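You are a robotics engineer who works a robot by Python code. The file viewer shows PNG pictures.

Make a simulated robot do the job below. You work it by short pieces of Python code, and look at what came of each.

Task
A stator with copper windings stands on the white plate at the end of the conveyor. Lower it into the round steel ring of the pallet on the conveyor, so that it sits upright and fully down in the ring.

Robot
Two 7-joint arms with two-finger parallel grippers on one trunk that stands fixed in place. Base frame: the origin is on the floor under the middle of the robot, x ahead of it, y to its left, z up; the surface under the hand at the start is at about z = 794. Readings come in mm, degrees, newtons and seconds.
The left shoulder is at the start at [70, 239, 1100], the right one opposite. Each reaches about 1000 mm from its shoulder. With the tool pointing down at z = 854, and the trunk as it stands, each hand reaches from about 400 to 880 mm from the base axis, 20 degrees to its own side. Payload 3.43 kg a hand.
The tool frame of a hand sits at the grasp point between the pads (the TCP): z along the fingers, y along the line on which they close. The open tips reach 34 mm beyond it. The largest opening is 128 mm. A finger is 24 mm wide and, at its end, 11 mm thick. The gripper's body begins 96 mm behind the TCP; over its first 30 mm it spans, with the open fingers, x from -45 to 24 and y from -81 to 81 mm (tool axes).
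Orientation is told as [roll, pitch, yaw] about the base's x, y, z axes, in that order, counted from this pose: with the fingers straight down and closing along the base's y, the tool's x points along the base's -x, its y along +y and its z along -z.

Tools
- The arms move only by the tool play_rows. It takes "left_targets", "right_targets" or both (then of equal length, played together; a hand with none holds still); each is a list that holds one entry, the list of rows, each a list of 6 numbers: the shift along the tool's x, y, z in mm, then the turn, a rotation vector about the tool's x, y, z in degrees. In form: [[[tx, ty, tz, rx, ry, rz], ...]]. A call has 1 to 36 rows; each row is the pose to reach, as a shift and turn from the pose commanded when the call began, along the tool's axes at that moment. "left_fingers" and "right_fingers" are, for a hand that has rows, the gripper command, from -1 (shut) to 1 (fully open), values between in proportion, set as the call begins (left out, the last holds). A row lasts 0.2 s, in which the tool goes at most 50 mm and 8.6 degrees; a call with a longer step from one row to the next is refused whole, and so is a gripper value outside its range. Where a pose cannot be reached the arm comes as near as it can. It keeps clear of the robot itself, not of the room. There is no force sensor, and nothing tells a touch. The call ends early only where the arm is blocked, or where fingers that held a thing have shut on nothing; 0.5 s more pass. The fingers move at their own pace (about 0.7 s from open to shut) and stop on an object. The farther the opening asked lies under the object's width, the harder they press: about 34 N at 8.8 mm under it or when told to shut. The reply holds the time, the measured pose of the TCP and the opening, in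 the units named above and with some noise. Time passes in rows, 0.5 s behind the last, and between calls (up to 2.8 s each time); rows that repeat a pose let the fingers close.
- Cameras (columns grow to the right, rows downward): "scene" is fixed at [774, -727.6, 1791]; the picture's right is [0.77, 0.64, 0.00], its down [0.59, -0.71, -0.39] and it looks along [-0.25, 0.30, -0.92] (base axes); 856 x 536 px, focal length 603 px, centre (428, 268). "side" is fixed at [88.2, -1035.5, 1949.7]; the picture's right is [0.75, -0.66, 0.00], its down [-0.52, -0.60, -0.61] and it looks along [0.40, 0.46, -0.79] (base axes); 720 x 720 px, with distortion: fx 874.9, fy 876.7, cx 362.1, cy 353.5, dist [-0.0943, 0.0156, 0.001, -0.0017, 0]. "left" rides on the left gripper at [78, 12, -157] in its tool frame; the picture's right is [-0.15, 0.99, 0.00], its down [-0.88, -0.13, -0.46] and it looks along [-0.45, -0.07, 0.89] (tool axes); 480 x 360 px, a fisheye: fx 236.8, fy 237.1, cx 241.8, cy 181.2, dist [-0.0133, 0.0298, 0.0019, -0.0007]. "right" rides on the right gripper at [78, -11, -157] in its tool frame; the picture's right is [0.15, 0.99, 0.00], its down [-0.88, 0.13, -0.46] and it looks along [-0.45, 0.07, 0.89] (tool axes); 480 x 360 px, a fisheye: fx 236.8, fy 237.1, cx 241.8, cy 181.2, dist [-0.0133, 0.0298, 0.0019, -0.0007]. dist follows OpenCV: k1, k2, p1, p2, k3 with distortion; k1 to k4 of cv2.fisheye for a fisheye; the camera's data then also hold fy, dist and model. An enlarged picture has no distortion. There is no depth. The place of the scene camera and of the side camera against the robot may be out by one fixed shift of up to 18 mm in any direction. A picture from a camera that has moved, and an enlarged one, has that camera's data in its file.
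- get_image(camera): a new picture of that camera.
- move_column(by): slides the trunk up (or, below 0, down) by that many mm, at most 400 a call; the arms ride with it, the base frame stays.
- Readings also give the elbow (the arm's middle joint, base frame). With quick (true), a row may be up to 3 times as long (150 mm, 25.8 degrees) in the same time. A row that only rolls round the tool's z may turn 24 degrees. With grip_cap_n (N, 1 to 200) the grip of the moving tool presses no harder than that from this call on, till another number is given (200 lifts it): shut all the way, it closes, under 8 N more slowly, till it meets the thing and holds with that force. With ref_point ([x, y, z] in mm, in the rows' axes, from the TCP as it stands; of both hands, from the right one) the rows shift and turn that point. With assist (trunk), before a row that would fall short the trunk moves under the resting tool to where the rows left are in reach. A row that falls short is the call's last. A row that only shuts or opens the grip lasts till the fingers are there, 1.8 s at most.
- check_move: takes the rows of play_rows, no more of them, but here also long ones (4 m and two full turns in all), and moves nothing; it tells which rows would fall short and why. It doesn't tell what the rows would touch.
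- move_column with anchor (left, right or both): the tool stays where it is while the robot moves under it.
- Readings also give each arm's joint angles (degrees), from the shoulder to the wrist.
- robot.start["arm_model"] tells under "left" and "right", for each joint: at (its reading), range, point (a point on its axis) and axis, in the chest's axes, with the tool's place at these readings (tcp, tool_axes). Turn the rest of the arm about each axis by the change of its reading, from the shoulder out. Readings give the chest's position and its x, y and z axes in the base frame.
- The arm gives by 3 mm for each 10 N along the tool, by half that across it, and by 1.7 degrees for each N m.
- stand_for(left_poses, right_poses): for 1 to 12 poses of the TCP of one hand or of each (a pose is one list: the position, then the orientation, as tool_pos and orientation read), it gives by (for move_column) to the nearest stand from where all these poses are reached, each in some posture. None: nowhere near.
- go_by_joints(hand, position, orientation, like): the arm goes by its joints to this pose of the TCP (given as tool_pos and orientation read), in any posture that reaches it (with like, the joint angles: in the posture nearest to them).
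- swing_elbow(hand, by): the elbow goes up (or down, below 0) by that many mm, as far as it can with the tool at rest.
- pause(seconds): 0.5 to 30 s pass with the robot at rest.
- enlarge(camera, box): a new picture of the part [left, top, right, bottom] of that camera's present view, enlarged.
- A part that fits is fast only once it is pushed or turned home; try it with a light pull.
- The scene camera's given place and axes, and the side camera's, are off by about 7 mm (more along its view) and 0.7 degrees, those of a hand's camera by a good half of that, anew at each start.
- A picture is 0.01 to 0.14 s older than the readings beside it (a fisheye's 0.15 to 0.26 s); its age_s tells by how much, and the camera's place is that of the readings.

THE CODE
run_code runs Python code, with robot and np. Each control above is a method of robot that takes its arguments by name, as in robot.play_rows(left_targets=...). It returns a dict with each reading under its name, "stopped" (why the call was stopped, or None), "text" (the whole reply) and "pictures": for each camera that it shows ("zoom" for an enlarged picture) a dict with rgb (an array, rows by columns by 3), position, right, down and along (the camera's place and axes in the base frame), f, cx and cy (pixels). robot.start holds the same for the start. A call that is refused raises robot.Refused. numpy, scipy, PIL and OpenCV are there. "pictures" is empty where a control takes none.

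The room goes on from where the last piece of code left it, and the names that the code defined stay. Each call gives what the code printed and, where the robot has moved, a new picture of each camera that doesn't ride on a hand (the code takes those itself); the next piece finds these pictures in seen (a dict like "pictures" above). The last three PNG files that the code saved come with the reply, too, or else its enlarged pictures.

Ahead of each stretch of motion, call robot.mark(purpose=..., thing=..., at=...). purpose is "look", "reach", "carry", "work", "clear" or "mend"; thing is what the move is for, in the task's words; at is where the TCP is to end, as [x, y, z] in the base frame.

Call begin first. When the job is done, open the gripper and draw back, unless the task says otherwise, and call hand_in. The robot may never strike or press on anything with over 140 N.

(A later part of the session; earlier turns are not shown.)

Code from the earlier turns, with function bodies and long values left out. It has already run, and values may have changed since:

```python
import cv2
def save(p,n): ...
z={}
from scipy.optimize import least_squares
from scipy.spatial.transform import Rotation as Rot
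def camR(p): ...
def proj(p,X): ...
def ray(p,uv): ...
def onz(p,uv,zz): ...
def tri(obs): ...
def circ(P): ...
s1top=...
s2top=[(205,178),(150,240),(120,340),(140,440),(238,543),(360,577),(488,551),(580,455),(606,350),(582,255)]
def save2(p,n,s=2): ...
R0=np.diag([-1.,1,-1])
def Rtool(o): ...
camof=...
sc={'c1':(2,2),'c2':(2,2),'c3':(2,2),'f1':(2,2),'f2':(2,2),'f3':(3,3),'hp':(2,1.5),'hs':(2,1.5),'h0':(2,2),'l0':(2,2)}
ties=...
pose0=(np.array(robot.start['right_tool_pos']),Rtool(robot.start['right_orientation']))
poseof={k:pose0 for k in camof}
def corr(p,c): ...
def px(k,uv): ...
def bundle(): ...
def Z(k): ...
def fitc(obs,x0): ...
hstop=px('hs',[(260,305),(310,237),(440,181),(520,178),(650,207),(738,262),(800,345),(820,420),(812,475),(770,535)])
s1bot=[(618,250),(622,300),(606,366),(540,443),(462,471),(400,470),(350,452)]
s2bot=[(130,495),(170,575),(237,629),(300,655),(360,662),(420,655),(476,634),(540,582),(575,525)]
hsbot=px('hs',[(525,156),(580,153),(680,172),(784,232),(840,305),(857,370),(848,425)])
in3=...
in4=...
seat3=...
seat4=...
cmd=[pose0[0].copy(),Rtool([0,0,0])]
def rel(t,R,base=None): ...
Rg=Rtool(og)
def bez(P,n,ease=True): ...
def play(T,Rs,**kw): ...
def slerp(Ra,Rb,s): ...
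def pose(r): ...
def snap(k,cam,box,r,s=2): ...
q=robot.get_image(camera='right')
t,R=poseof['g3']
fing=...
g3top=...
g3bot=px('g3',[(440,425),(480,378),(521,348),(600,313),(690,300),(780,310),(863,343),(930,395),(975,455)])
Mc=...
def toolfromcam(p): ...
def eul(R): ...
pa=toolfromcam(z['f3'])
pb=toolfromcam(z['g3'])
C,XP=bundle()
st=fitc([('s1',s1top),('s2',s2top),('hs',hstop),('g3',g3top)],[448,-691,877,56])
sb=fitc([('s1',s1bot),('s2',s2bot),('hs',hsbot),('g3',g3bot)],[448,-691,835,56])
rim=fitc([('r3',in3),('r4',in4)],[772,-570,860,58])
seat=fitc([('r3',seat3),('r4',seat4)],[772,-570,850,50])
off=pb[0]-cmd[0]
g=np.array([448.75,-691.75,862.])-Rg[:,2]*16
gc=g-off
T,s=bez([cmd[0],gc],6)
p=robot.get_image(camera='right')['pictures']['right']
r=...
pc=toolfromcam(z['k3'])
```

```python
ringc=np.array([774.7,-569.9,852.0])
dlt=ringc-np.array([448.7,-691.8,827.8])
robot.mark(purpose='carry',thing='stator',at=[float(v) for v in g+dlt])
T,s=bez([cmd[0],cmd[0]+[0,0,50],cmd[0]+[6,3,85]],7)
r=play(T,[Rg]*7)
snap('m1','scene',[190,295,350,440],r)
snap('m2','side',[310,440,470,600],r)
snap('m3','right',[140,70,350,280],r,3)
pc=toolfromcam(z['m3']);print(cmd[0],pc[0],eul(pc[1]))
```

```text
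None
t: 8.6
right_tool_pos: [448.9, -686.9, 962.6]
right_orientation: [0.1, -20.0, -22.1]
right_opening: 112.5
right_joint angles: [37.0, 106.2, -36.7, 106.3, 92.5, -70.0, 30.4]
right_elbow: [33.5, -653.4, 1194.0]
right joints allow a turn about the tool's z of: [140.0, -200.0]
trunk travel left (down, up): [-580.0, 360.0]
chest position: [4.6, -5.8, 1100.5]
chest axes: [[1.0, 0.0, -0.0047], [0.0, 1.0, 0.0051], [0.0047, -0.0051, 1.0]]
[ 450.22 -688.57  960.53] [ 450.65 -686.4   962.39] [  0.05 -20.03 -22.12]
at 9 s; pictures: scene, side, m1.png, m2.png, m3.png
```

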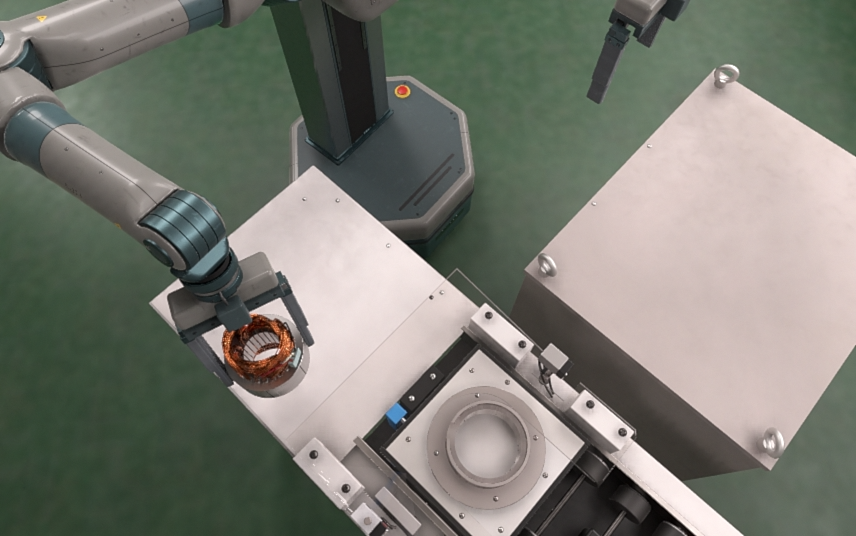

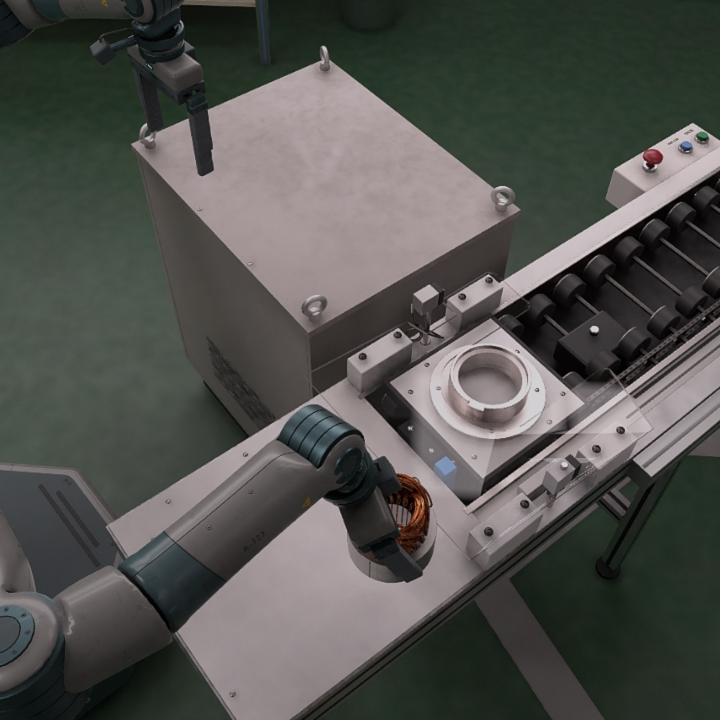

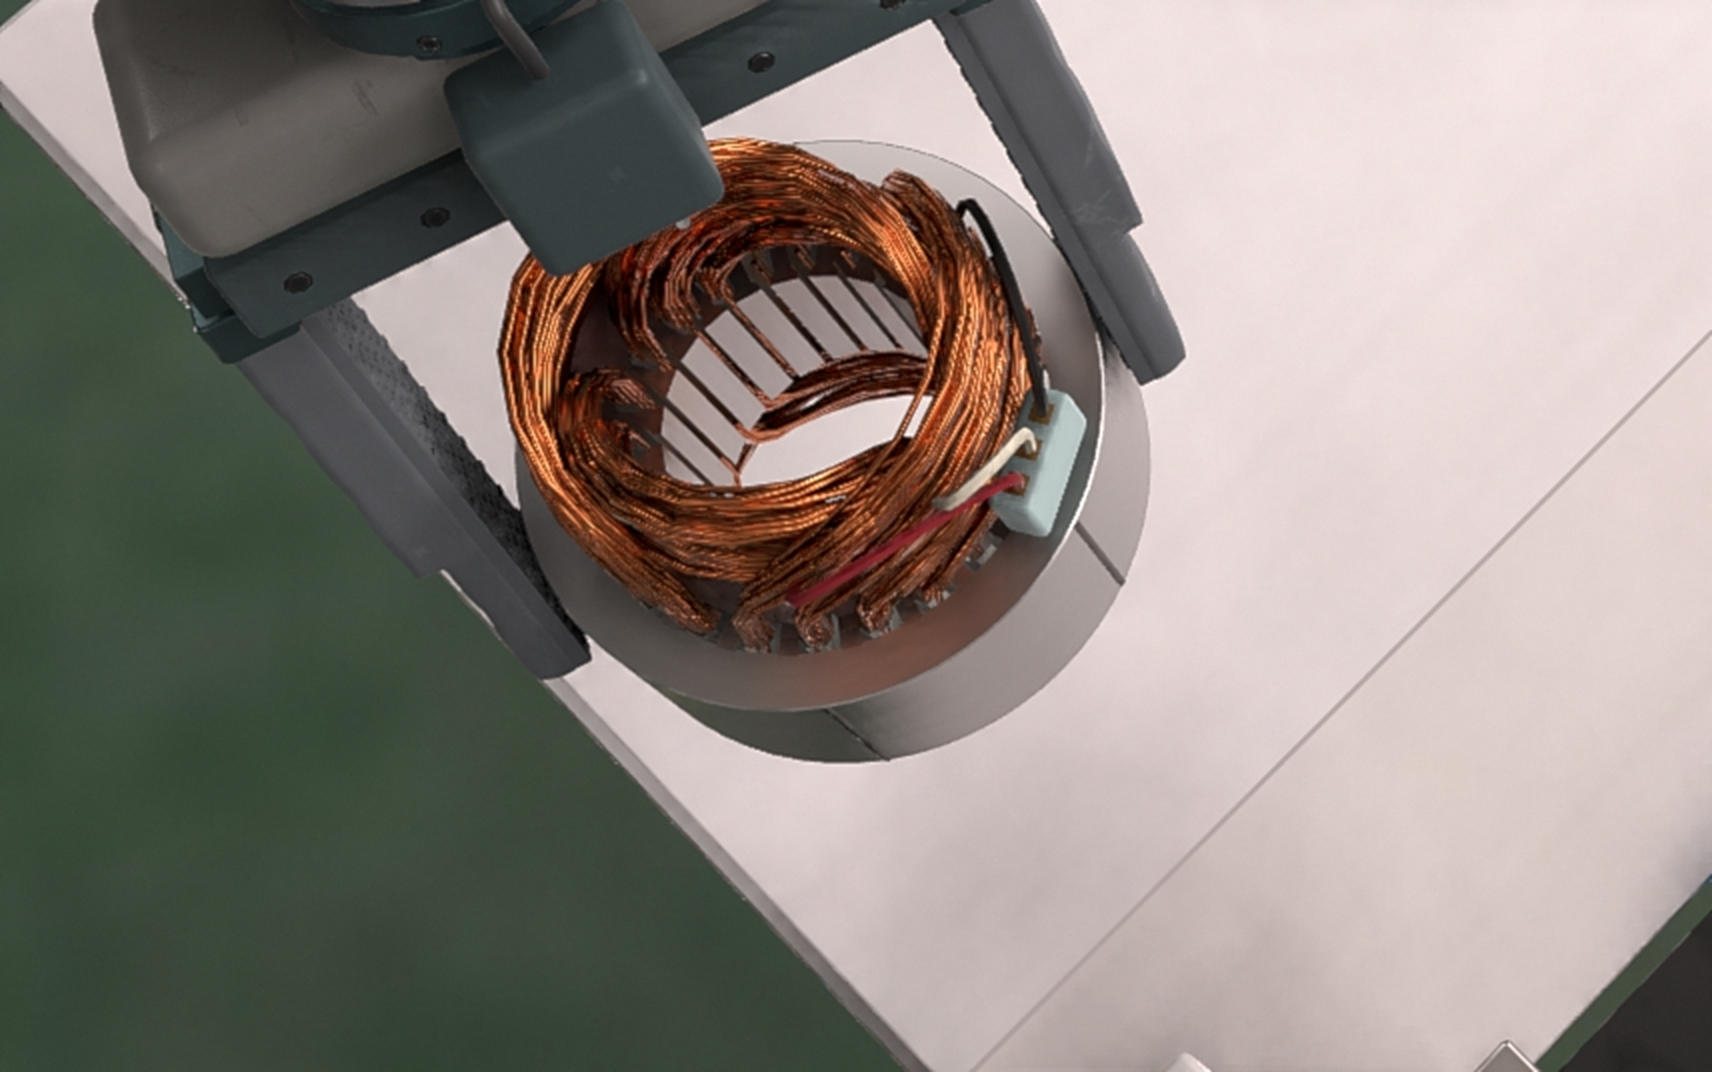

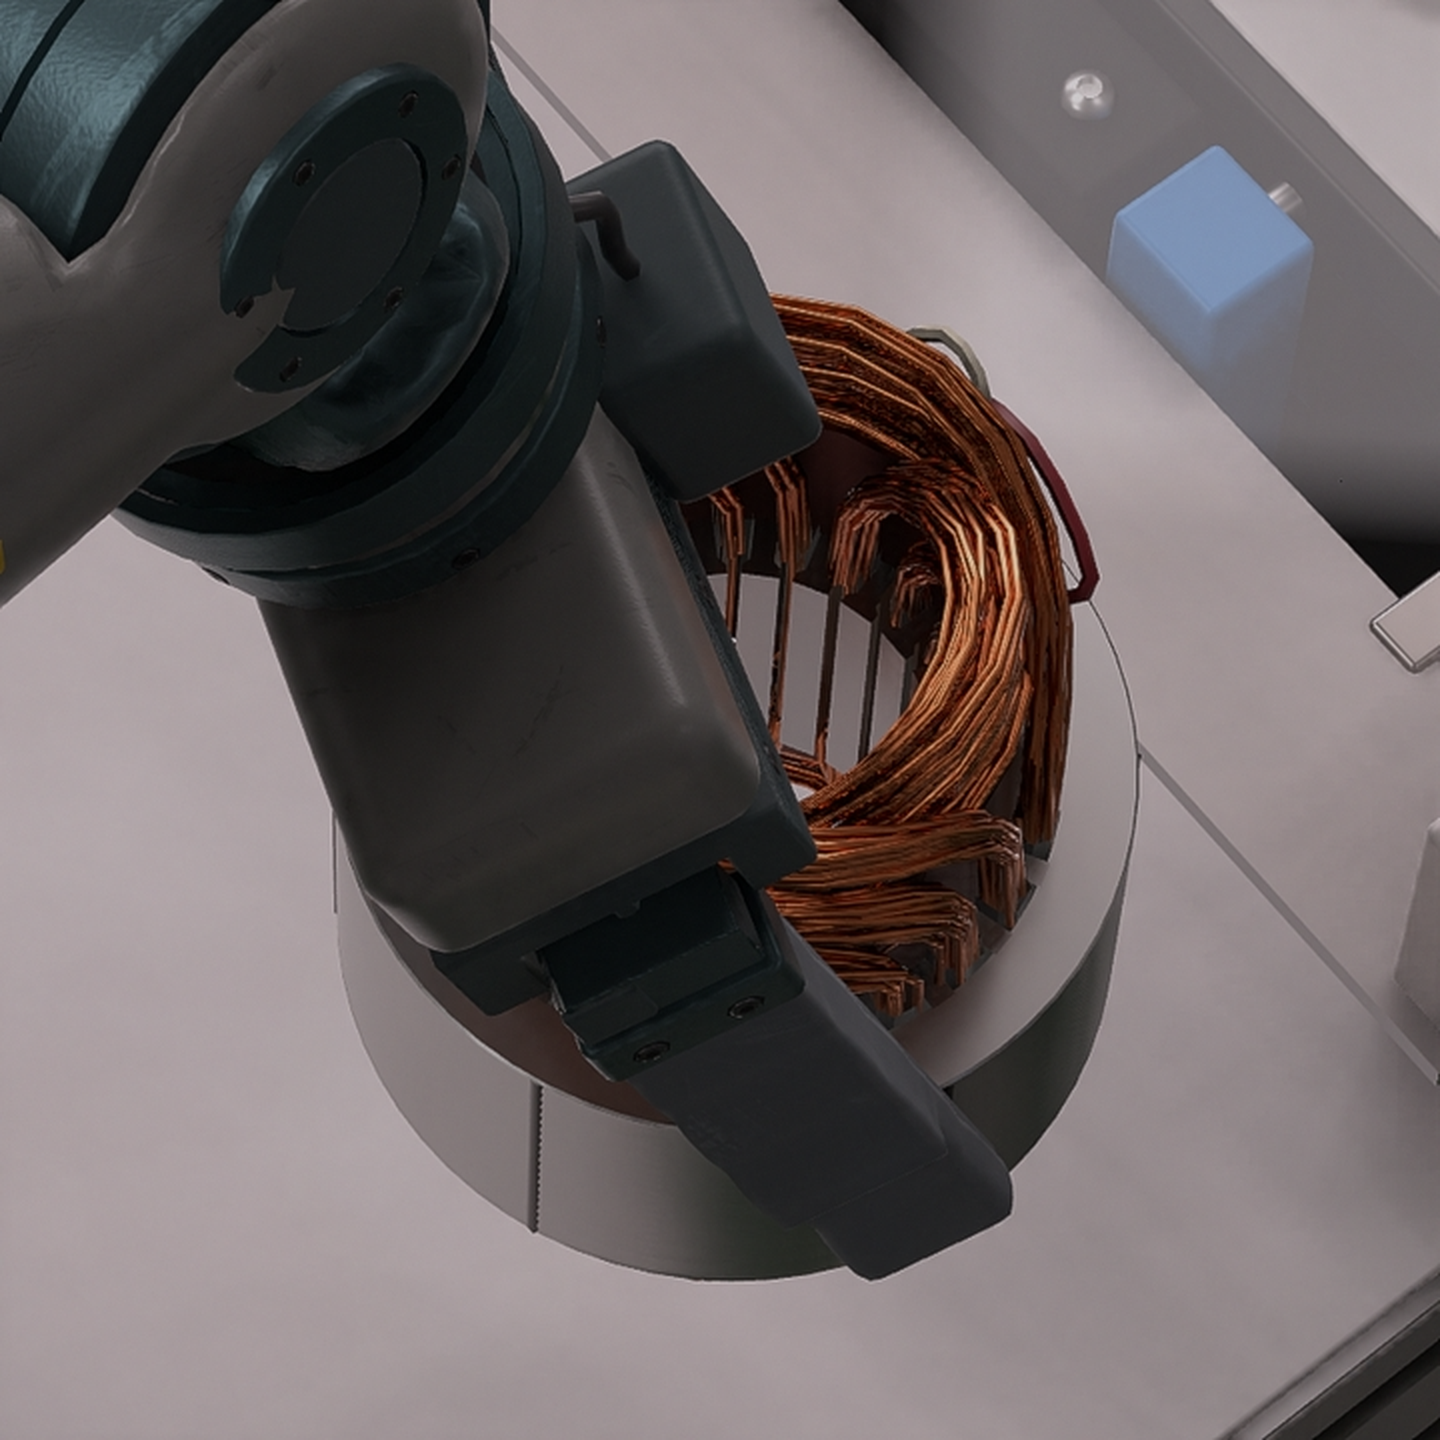

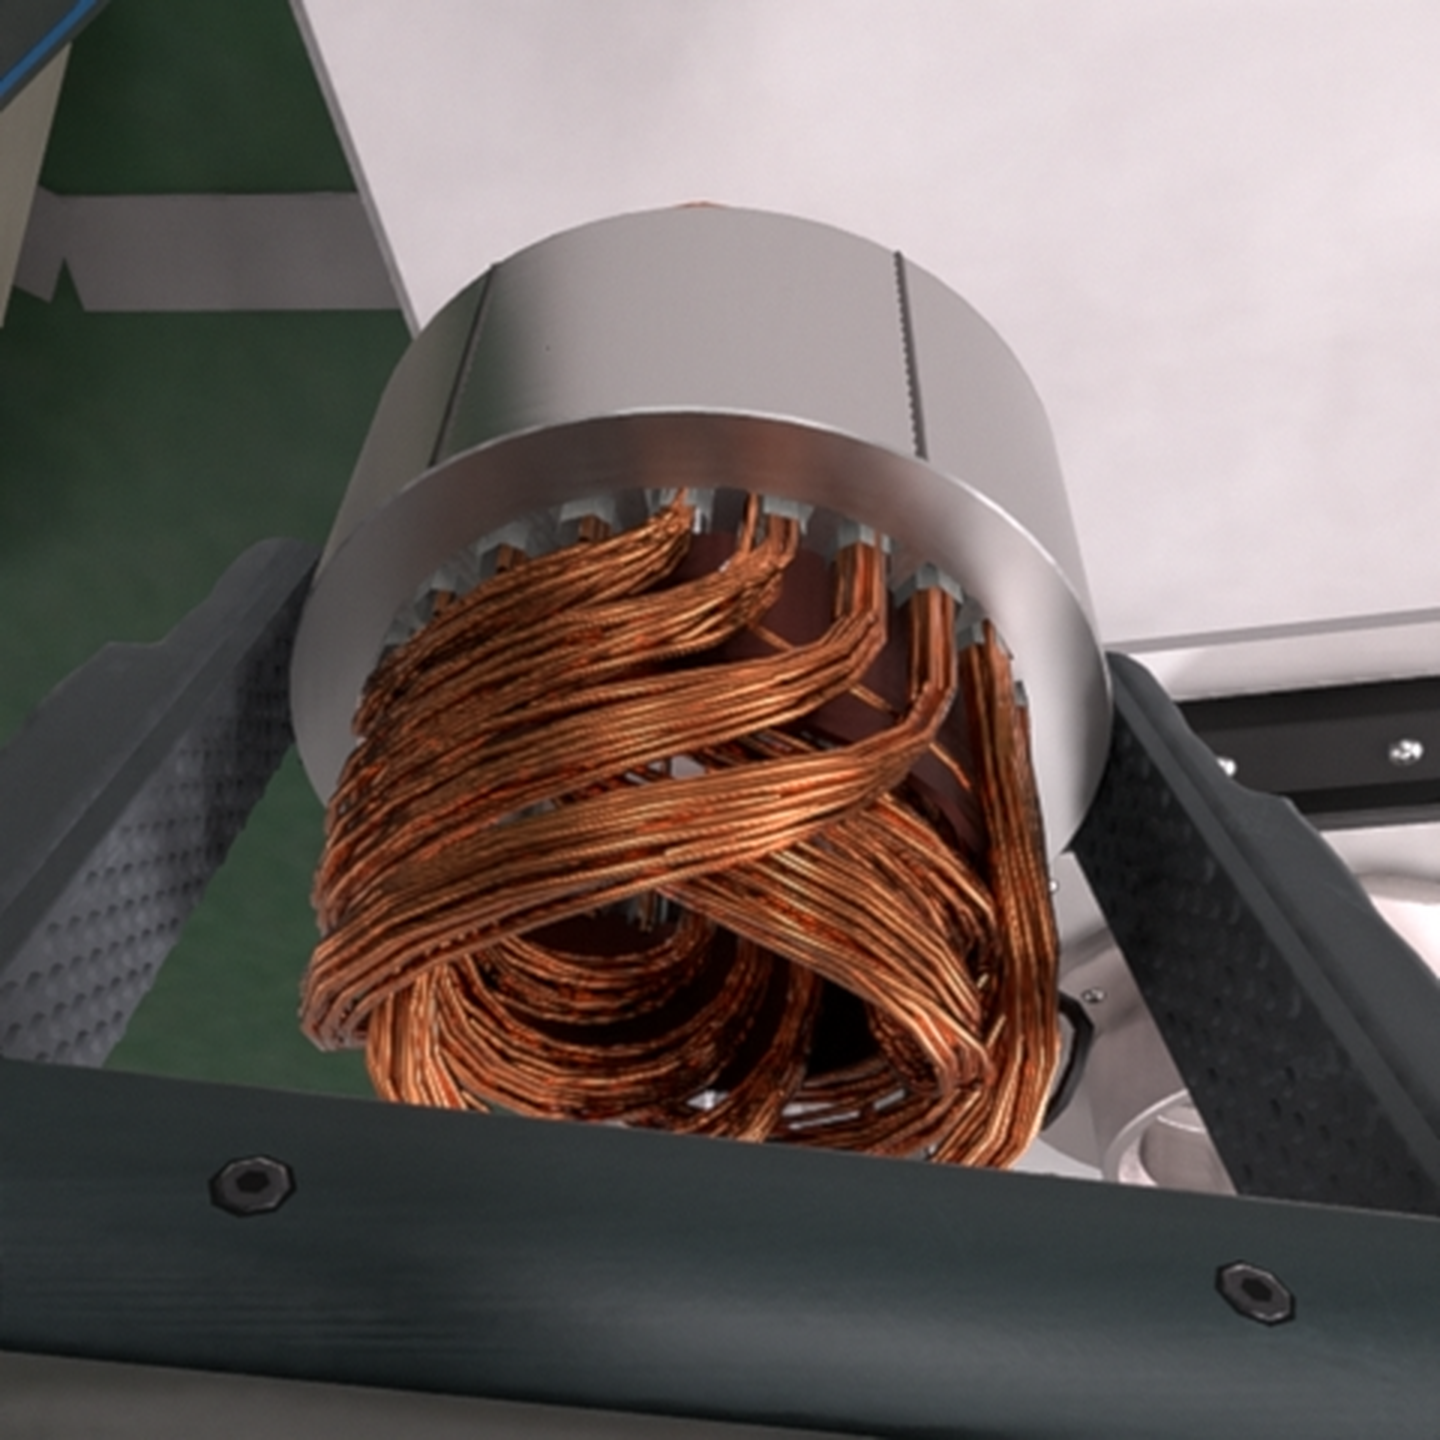

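```python
snap('m4','right',[140,70,350,280],r,3)
def flow(a,b):
    A=cv2.cvtColor(z[a]['rgb'],cv2.COLOR_RGB2GRAY).astype(np.float32)[170:330,140:330];B=cv2.cvtColor(z[b]['rgb'],cv2.COLOR_RGB2GRAY).astype(np.float32)[170:330,140:330]
    return cv2.phaseCorrelate(A,B,cv2.createHanningWindow(A.shape[::-1],cv2.CV_32F))
print(flow('k3','m3'),flow('m3','m4'))
RS=56.2;HS=49.7
def fitst(obs,x0,verbose=True):
    # x: bottom centre xyz, axis slopes
    def res(x):
        n=np.array([x[3],x[4],1.]);n/=np.linalg.norm(n);out=[]
        for k,h,uv in obs:
            p=Z(k);d=ray(p,px(k,uv));o=p['position'];c=x[:3]+n*h
            P=o+d*(((c-o)@n)/(d@n))[:,None];out+=list(np.linalg.norm(P-c,axis=1)-RS)
        return np.array(out)
    s=least_squares(res,np.r_[x0,0,0],loss='soft_l1',f_scale=0.3,x_scale=[1,1,1,.01,.01])
    if verbose: print('bottom',s.x[:3],'tilt deg',np.degrees(s.x[3:]),'rms',np.std(s.fun))
    return s.x
o1=[('m1',HS,[(810,141),(860,142),(930,156),(1000,192),(1055,243),(1095,315),(1103,420),(1078,521),(1010,615),(920,682),(826,708),(740,707),(660,686),(585,635),(535,560),(516,470)]),
('m1',0,[(1145,410),(1150,470),(1124,582),(1070,662),(990,727),(888,760),(830,763),(760,748),(700,717)]),
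('m2',HS,[(1092,605),(1125,680),(1139,755),(1125,880),(1075,980),(1000,1055),(660,1123),(537,1082),(440,1005),(375,915)]),
('m2',0,[(345,980),(385,1085),(450,1170),(533,1231),(620,1266),(720,1280),(820,1272),(1030,1150),(1080,1075)])]
o3=[('m3',HS,[(320,795),(293,700),(305,610),(360,525),(432,466),(540,425),(680,409),(810,421),(921,457),(1010,520),(1080,610),(1111,705),(1098,795)]),
('m3',0,[(400,365),(440,310),(495,265),(580,224),(690,205),(800,215),(897,251),(970,305),(1025,375)])]
x=fitst(o1,[455,-689,908]);x=fitst(o3,[455,-689,908]);x=fitst(o1+o3,[455,-689,908])
print('finger tip',onz(Z('m1'),px('m1',[(1143,385),(590,658)]),pc[0][2]-32.2*.94+4),[pc[0]+pc[1]@np.array([-11.6,sy*57.3,32.2]) for sy in(1,-1)])
```

```text
((-1.2676809254280954, -15.093848021595718), 0.5266670738657315) ((0.0032213364977167203, -0.006286536787001751), 0.9953340649604797)
bottom [ 454.06 -688.81  906.17] tilt deg [ 0.17 -0.18] rms 0.252207238485611
bottom [ 455.38 -688.12  907.06] tilt deg [-0.11  0.05] rms 0.2533593641581897
bottom [ 454.38 -688.74  906.84] tilt deg [ 0.15 -0.18] rms 0.5632360095761425
finger tip [[ 491.92 -641.85  936.13]
 [ 447.79 -748.43  936.13]] [array([ 492.52, -641.54,  936.16]), array([ 449.41, -747.72,  936.06])]
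at 9 s; pictures: m4.png
```

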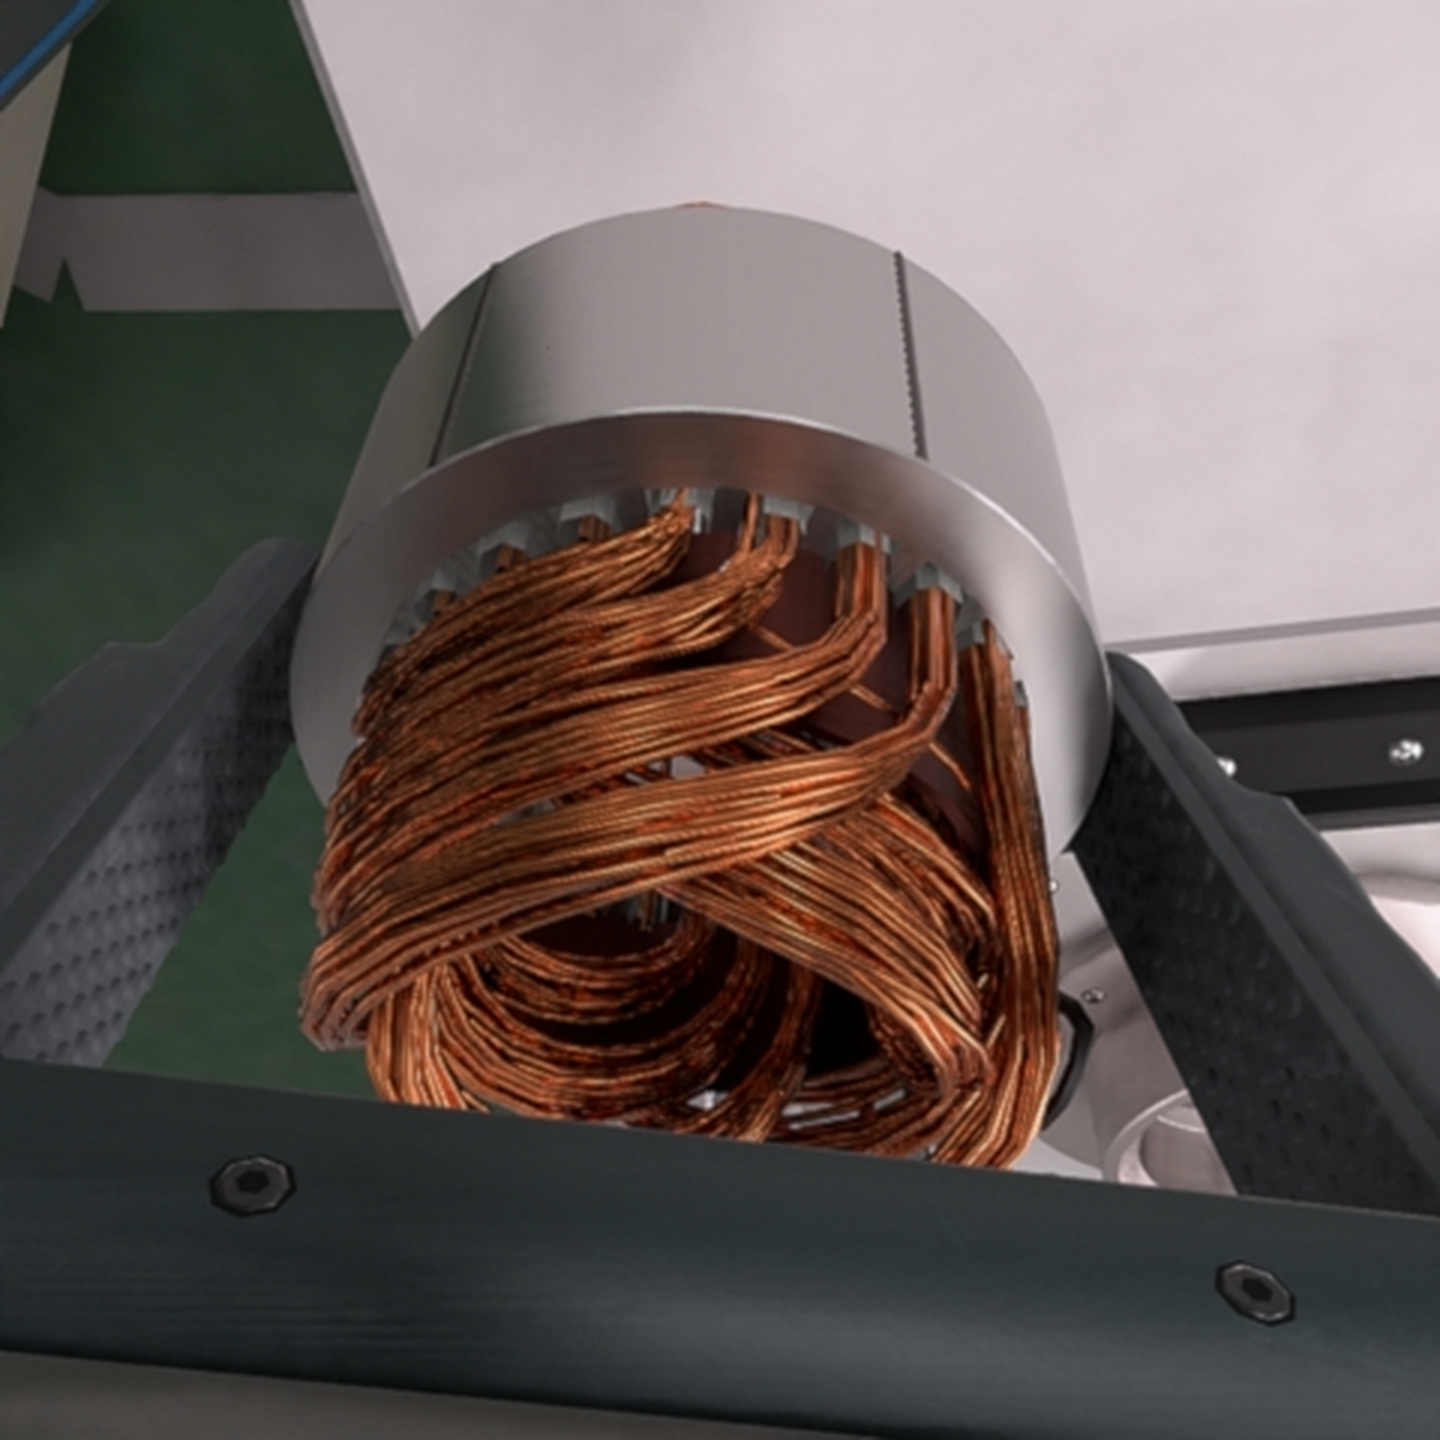

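```python
r=robot.pause(seconds=0.5);print(r['t'],r['right_tool_pos'],r['right_opening'])
z['m5']=robot.enlarge(camera='right',box=[140,70,350,280])['pictures']['zoom'];camof['m5']='right';sc['m5']=(3,3)
print(flow('m3','m5'));pc=toolfromcam(z['m5']);print(pc[0],eul(pc[1]))
```

```text
9.1 [449.3, -686.8, 962.1] 112.9
((0.04705858131472951, -0.8434913424240023), 0.8649235537896554)
[ 451.1  -686.28  961.91] [  0.07 -19.99 -22.09]
at 9 s; pictures: scene, side, 050_zoom.png
```

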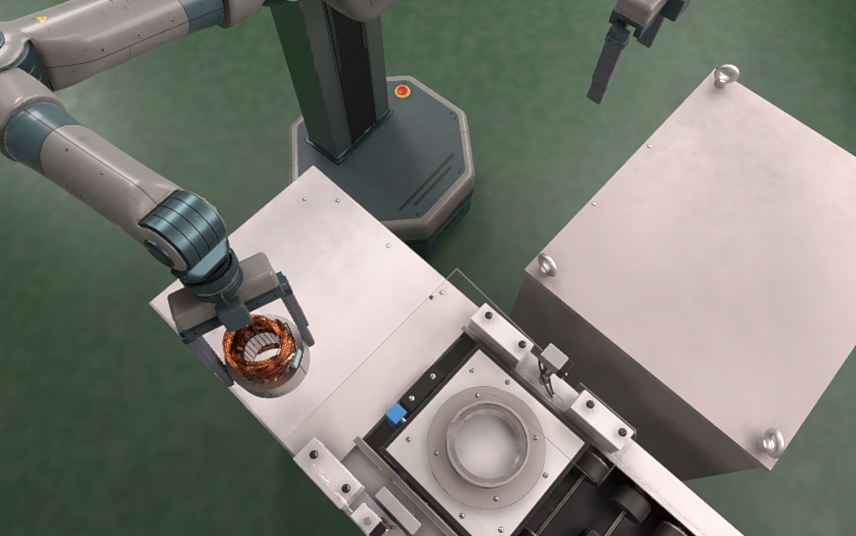

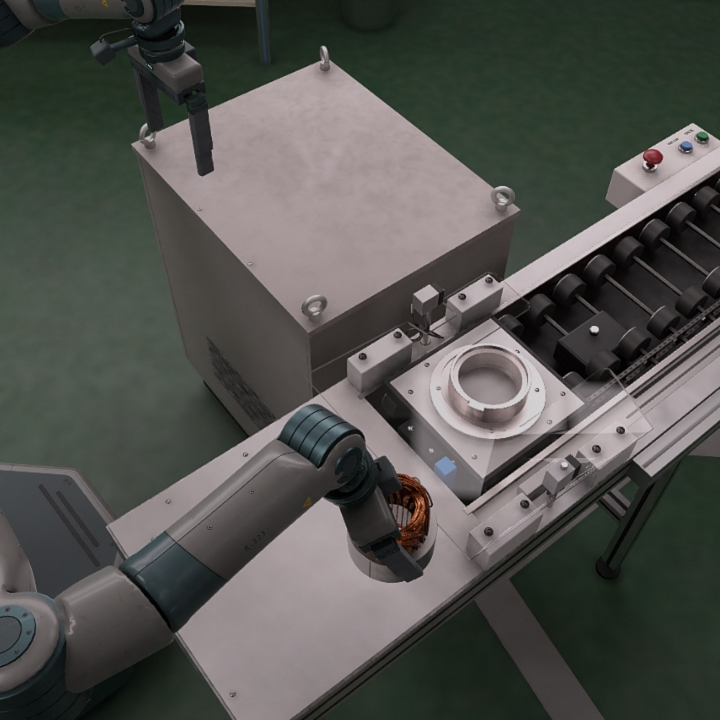

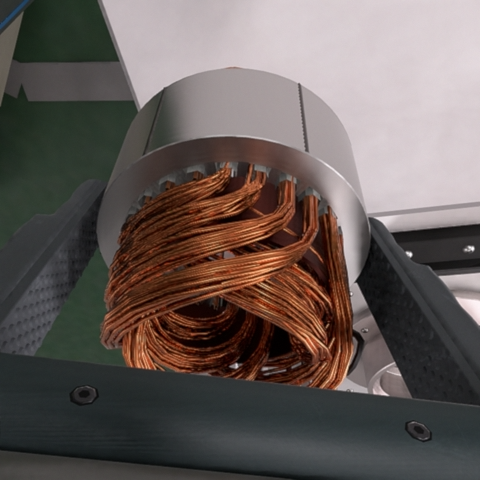

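```python
def lk(a,b,pts):
    A=cv2.cvtColor(z[a]['rgb'],cv2.COLOR_RGB2GRAY);B=cv2.cvtColor(z[b]['rgb'],cv2.COLOR_RGB2GRAY)
    p=np.array(pts,np.float32).reshape(-1,1,2);q,_,_=cv2.calcOpticalFlowPyrLK(A,B,p,None,winSize=(25,25),maxLevel=3);return (q-p).reshape(-1,2)
pts=[(165,90),(299,85),(307,152),(228,172),(285,190),(230,258),(320,340),(130,320),(84,395),(418,430)]
print(np.c_[pts,lk('m3','m5',pts),-lk('m3','k3',pts)])
sb_now=np.array([454.4,-688.7,905.6])
hov=cmd[0]+np.r_[ringc[:2]-sb_now[:2],12]
T,s=bez([cmd[0],cmd[0]+[90,38,20],hov+[-90,-30,10],hov],14);print(T)
print(robot.check_move(right_targets=[[rel(t,Rg) for t in list(T)+[hov-[0,0,70]]]])['text'])
```

```text
[[165.    90.     0.59  -1.12 133.02 119.16]
 [299.    85.    -0.12  -1.12  -3.19 144.97]
 [307.   152.    -0.13  -1.12  -2.68 -12.07]
 [228.   172.    -0.    -0.71  -0.23 -11.48]
 [285.   190.    -0.19  -0.97  -1.61 -12.27]
 [230.   258.     0.29  -1.01  -1.18 -15.89]
 [320.   340.    -0.2   -1.06  -0.45 -17.15]
 [130.   320.     0.1   -0.88   8.29  -5.59]
 [ 84.   395.     0.    -0.01   0.14  -0.03]
 [418.   430.     0.02   0.03   0.01  -0.06]]
[[ 454.1  -686.94  961.38]
 [ 465.61 -682.15  963.69]
 [ 484.29 -674.53  966.91]
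 [ 509.3  -664.56  970.4 ]
 [ 539.46 -652.83  973.6 ]
 [ 573.25 -639.98  976.12]
 [ 608.98 -626.69  977.74]
 [ 644.82 -613.61  978.39]
 [ 678.93 -601.38  978.12]
 [ 709.59 -590.59  977.12]
 [ 735.21 -581.73  975.67]
 [ 754.49 -575.16  974.14]
 [ 766.46 -571.13  972.97]
 [ 770.52 -569.77  972.53]]
every row is in reach
at 9 s; pictures: scene, side
```

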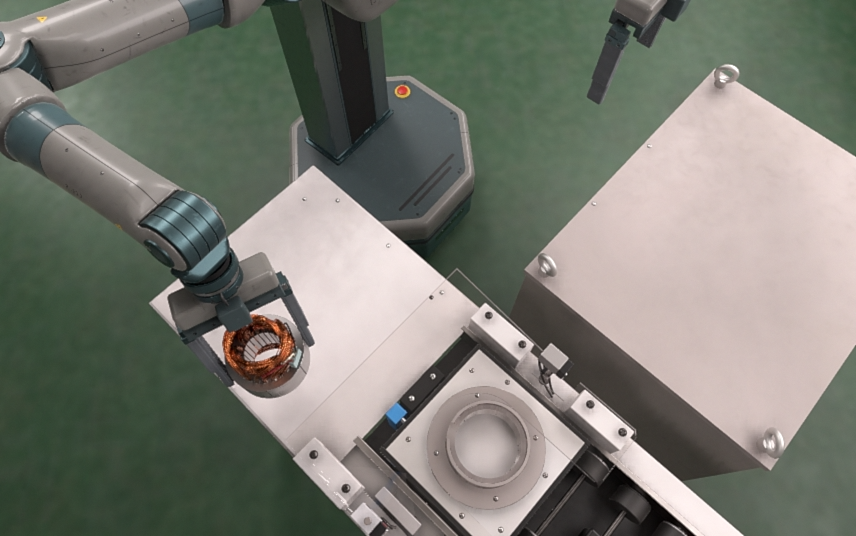

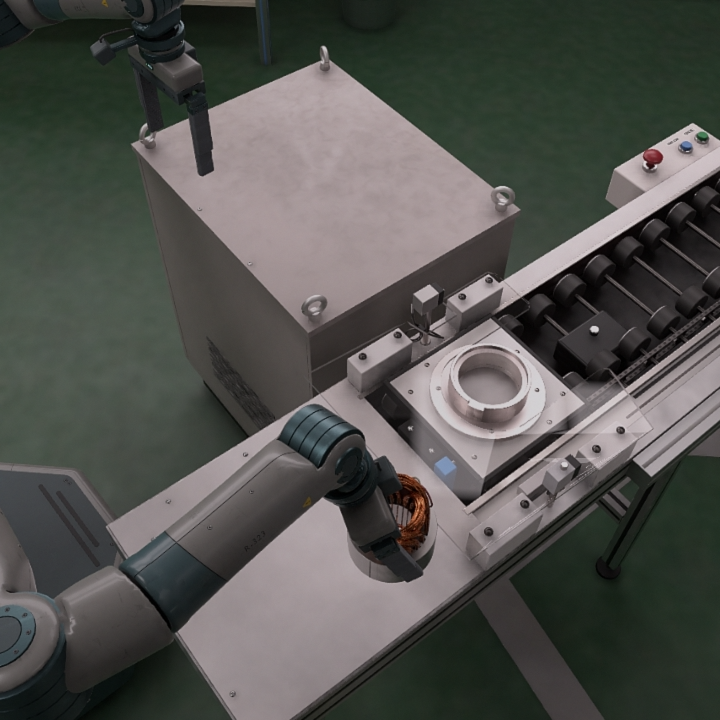

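```python
hov=cmd[0]+np.r_[ringc[:2]-sb_now[:2],10]
T,s=bez([cmd[0],cmd[0]+[90,38,14],hov+[-90,-30,6],hov],13)
robot.mark(purpose='carry',thing='stator',at=[float(v) for v in np.r_[hov[:2]+off[:2],912]])
r=play(T,[Rg]*len(T))
snap('n1','scene',[430,385,555,510],r)
snap('n2','side',[428,295,568,435],r)
snap('n3','right',[140,70,350,280],r,3)
pc=toolfromcam(z['n3']);print(cmd[0],pc[0],eul(pc[1]));print(flow('m5','n3'))
```

```text
stopped in row 10 (right hand): the held thing left the tool; the commanded pose is now the measured one
t: 11.6
right_tool_pos: [693.5, -595.4, 990.2]
right_orientation: [1.8, -20.9, -23.2]
right_opening: 94.5
right_joint angles: [69.5, 55.5, -33.4, 77.5, 56.5, -105.3, 27.6]
right_elbow: [321.6, -578.4, 1032.0]
right joints allow a turn about the tool's z of: [150.0, -200.0]
trunk travel left (down, up): [-582.0, 358.0]
chest position: [5.4, -1.8, 1098.5]
chest axes: [[1.0, 0.0019, -0.0043], [-0.0019, 1.0, 0.0019], [0.0043, -0.0019, 1.0]]
stopped in row 10 (right hand): the held thing left the tool; the commanded pose is now the measured one
[ 770.52 -569.77  970.53] [ 693.71 -597.28  989.38] [  1.64 -20.85 -23.32]
((-10.142817067311185, 2.3098848023097673), 0.01187366849432389)
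at 12 s; pictures: scene, side, n1.png, n2.png, n3.png
```

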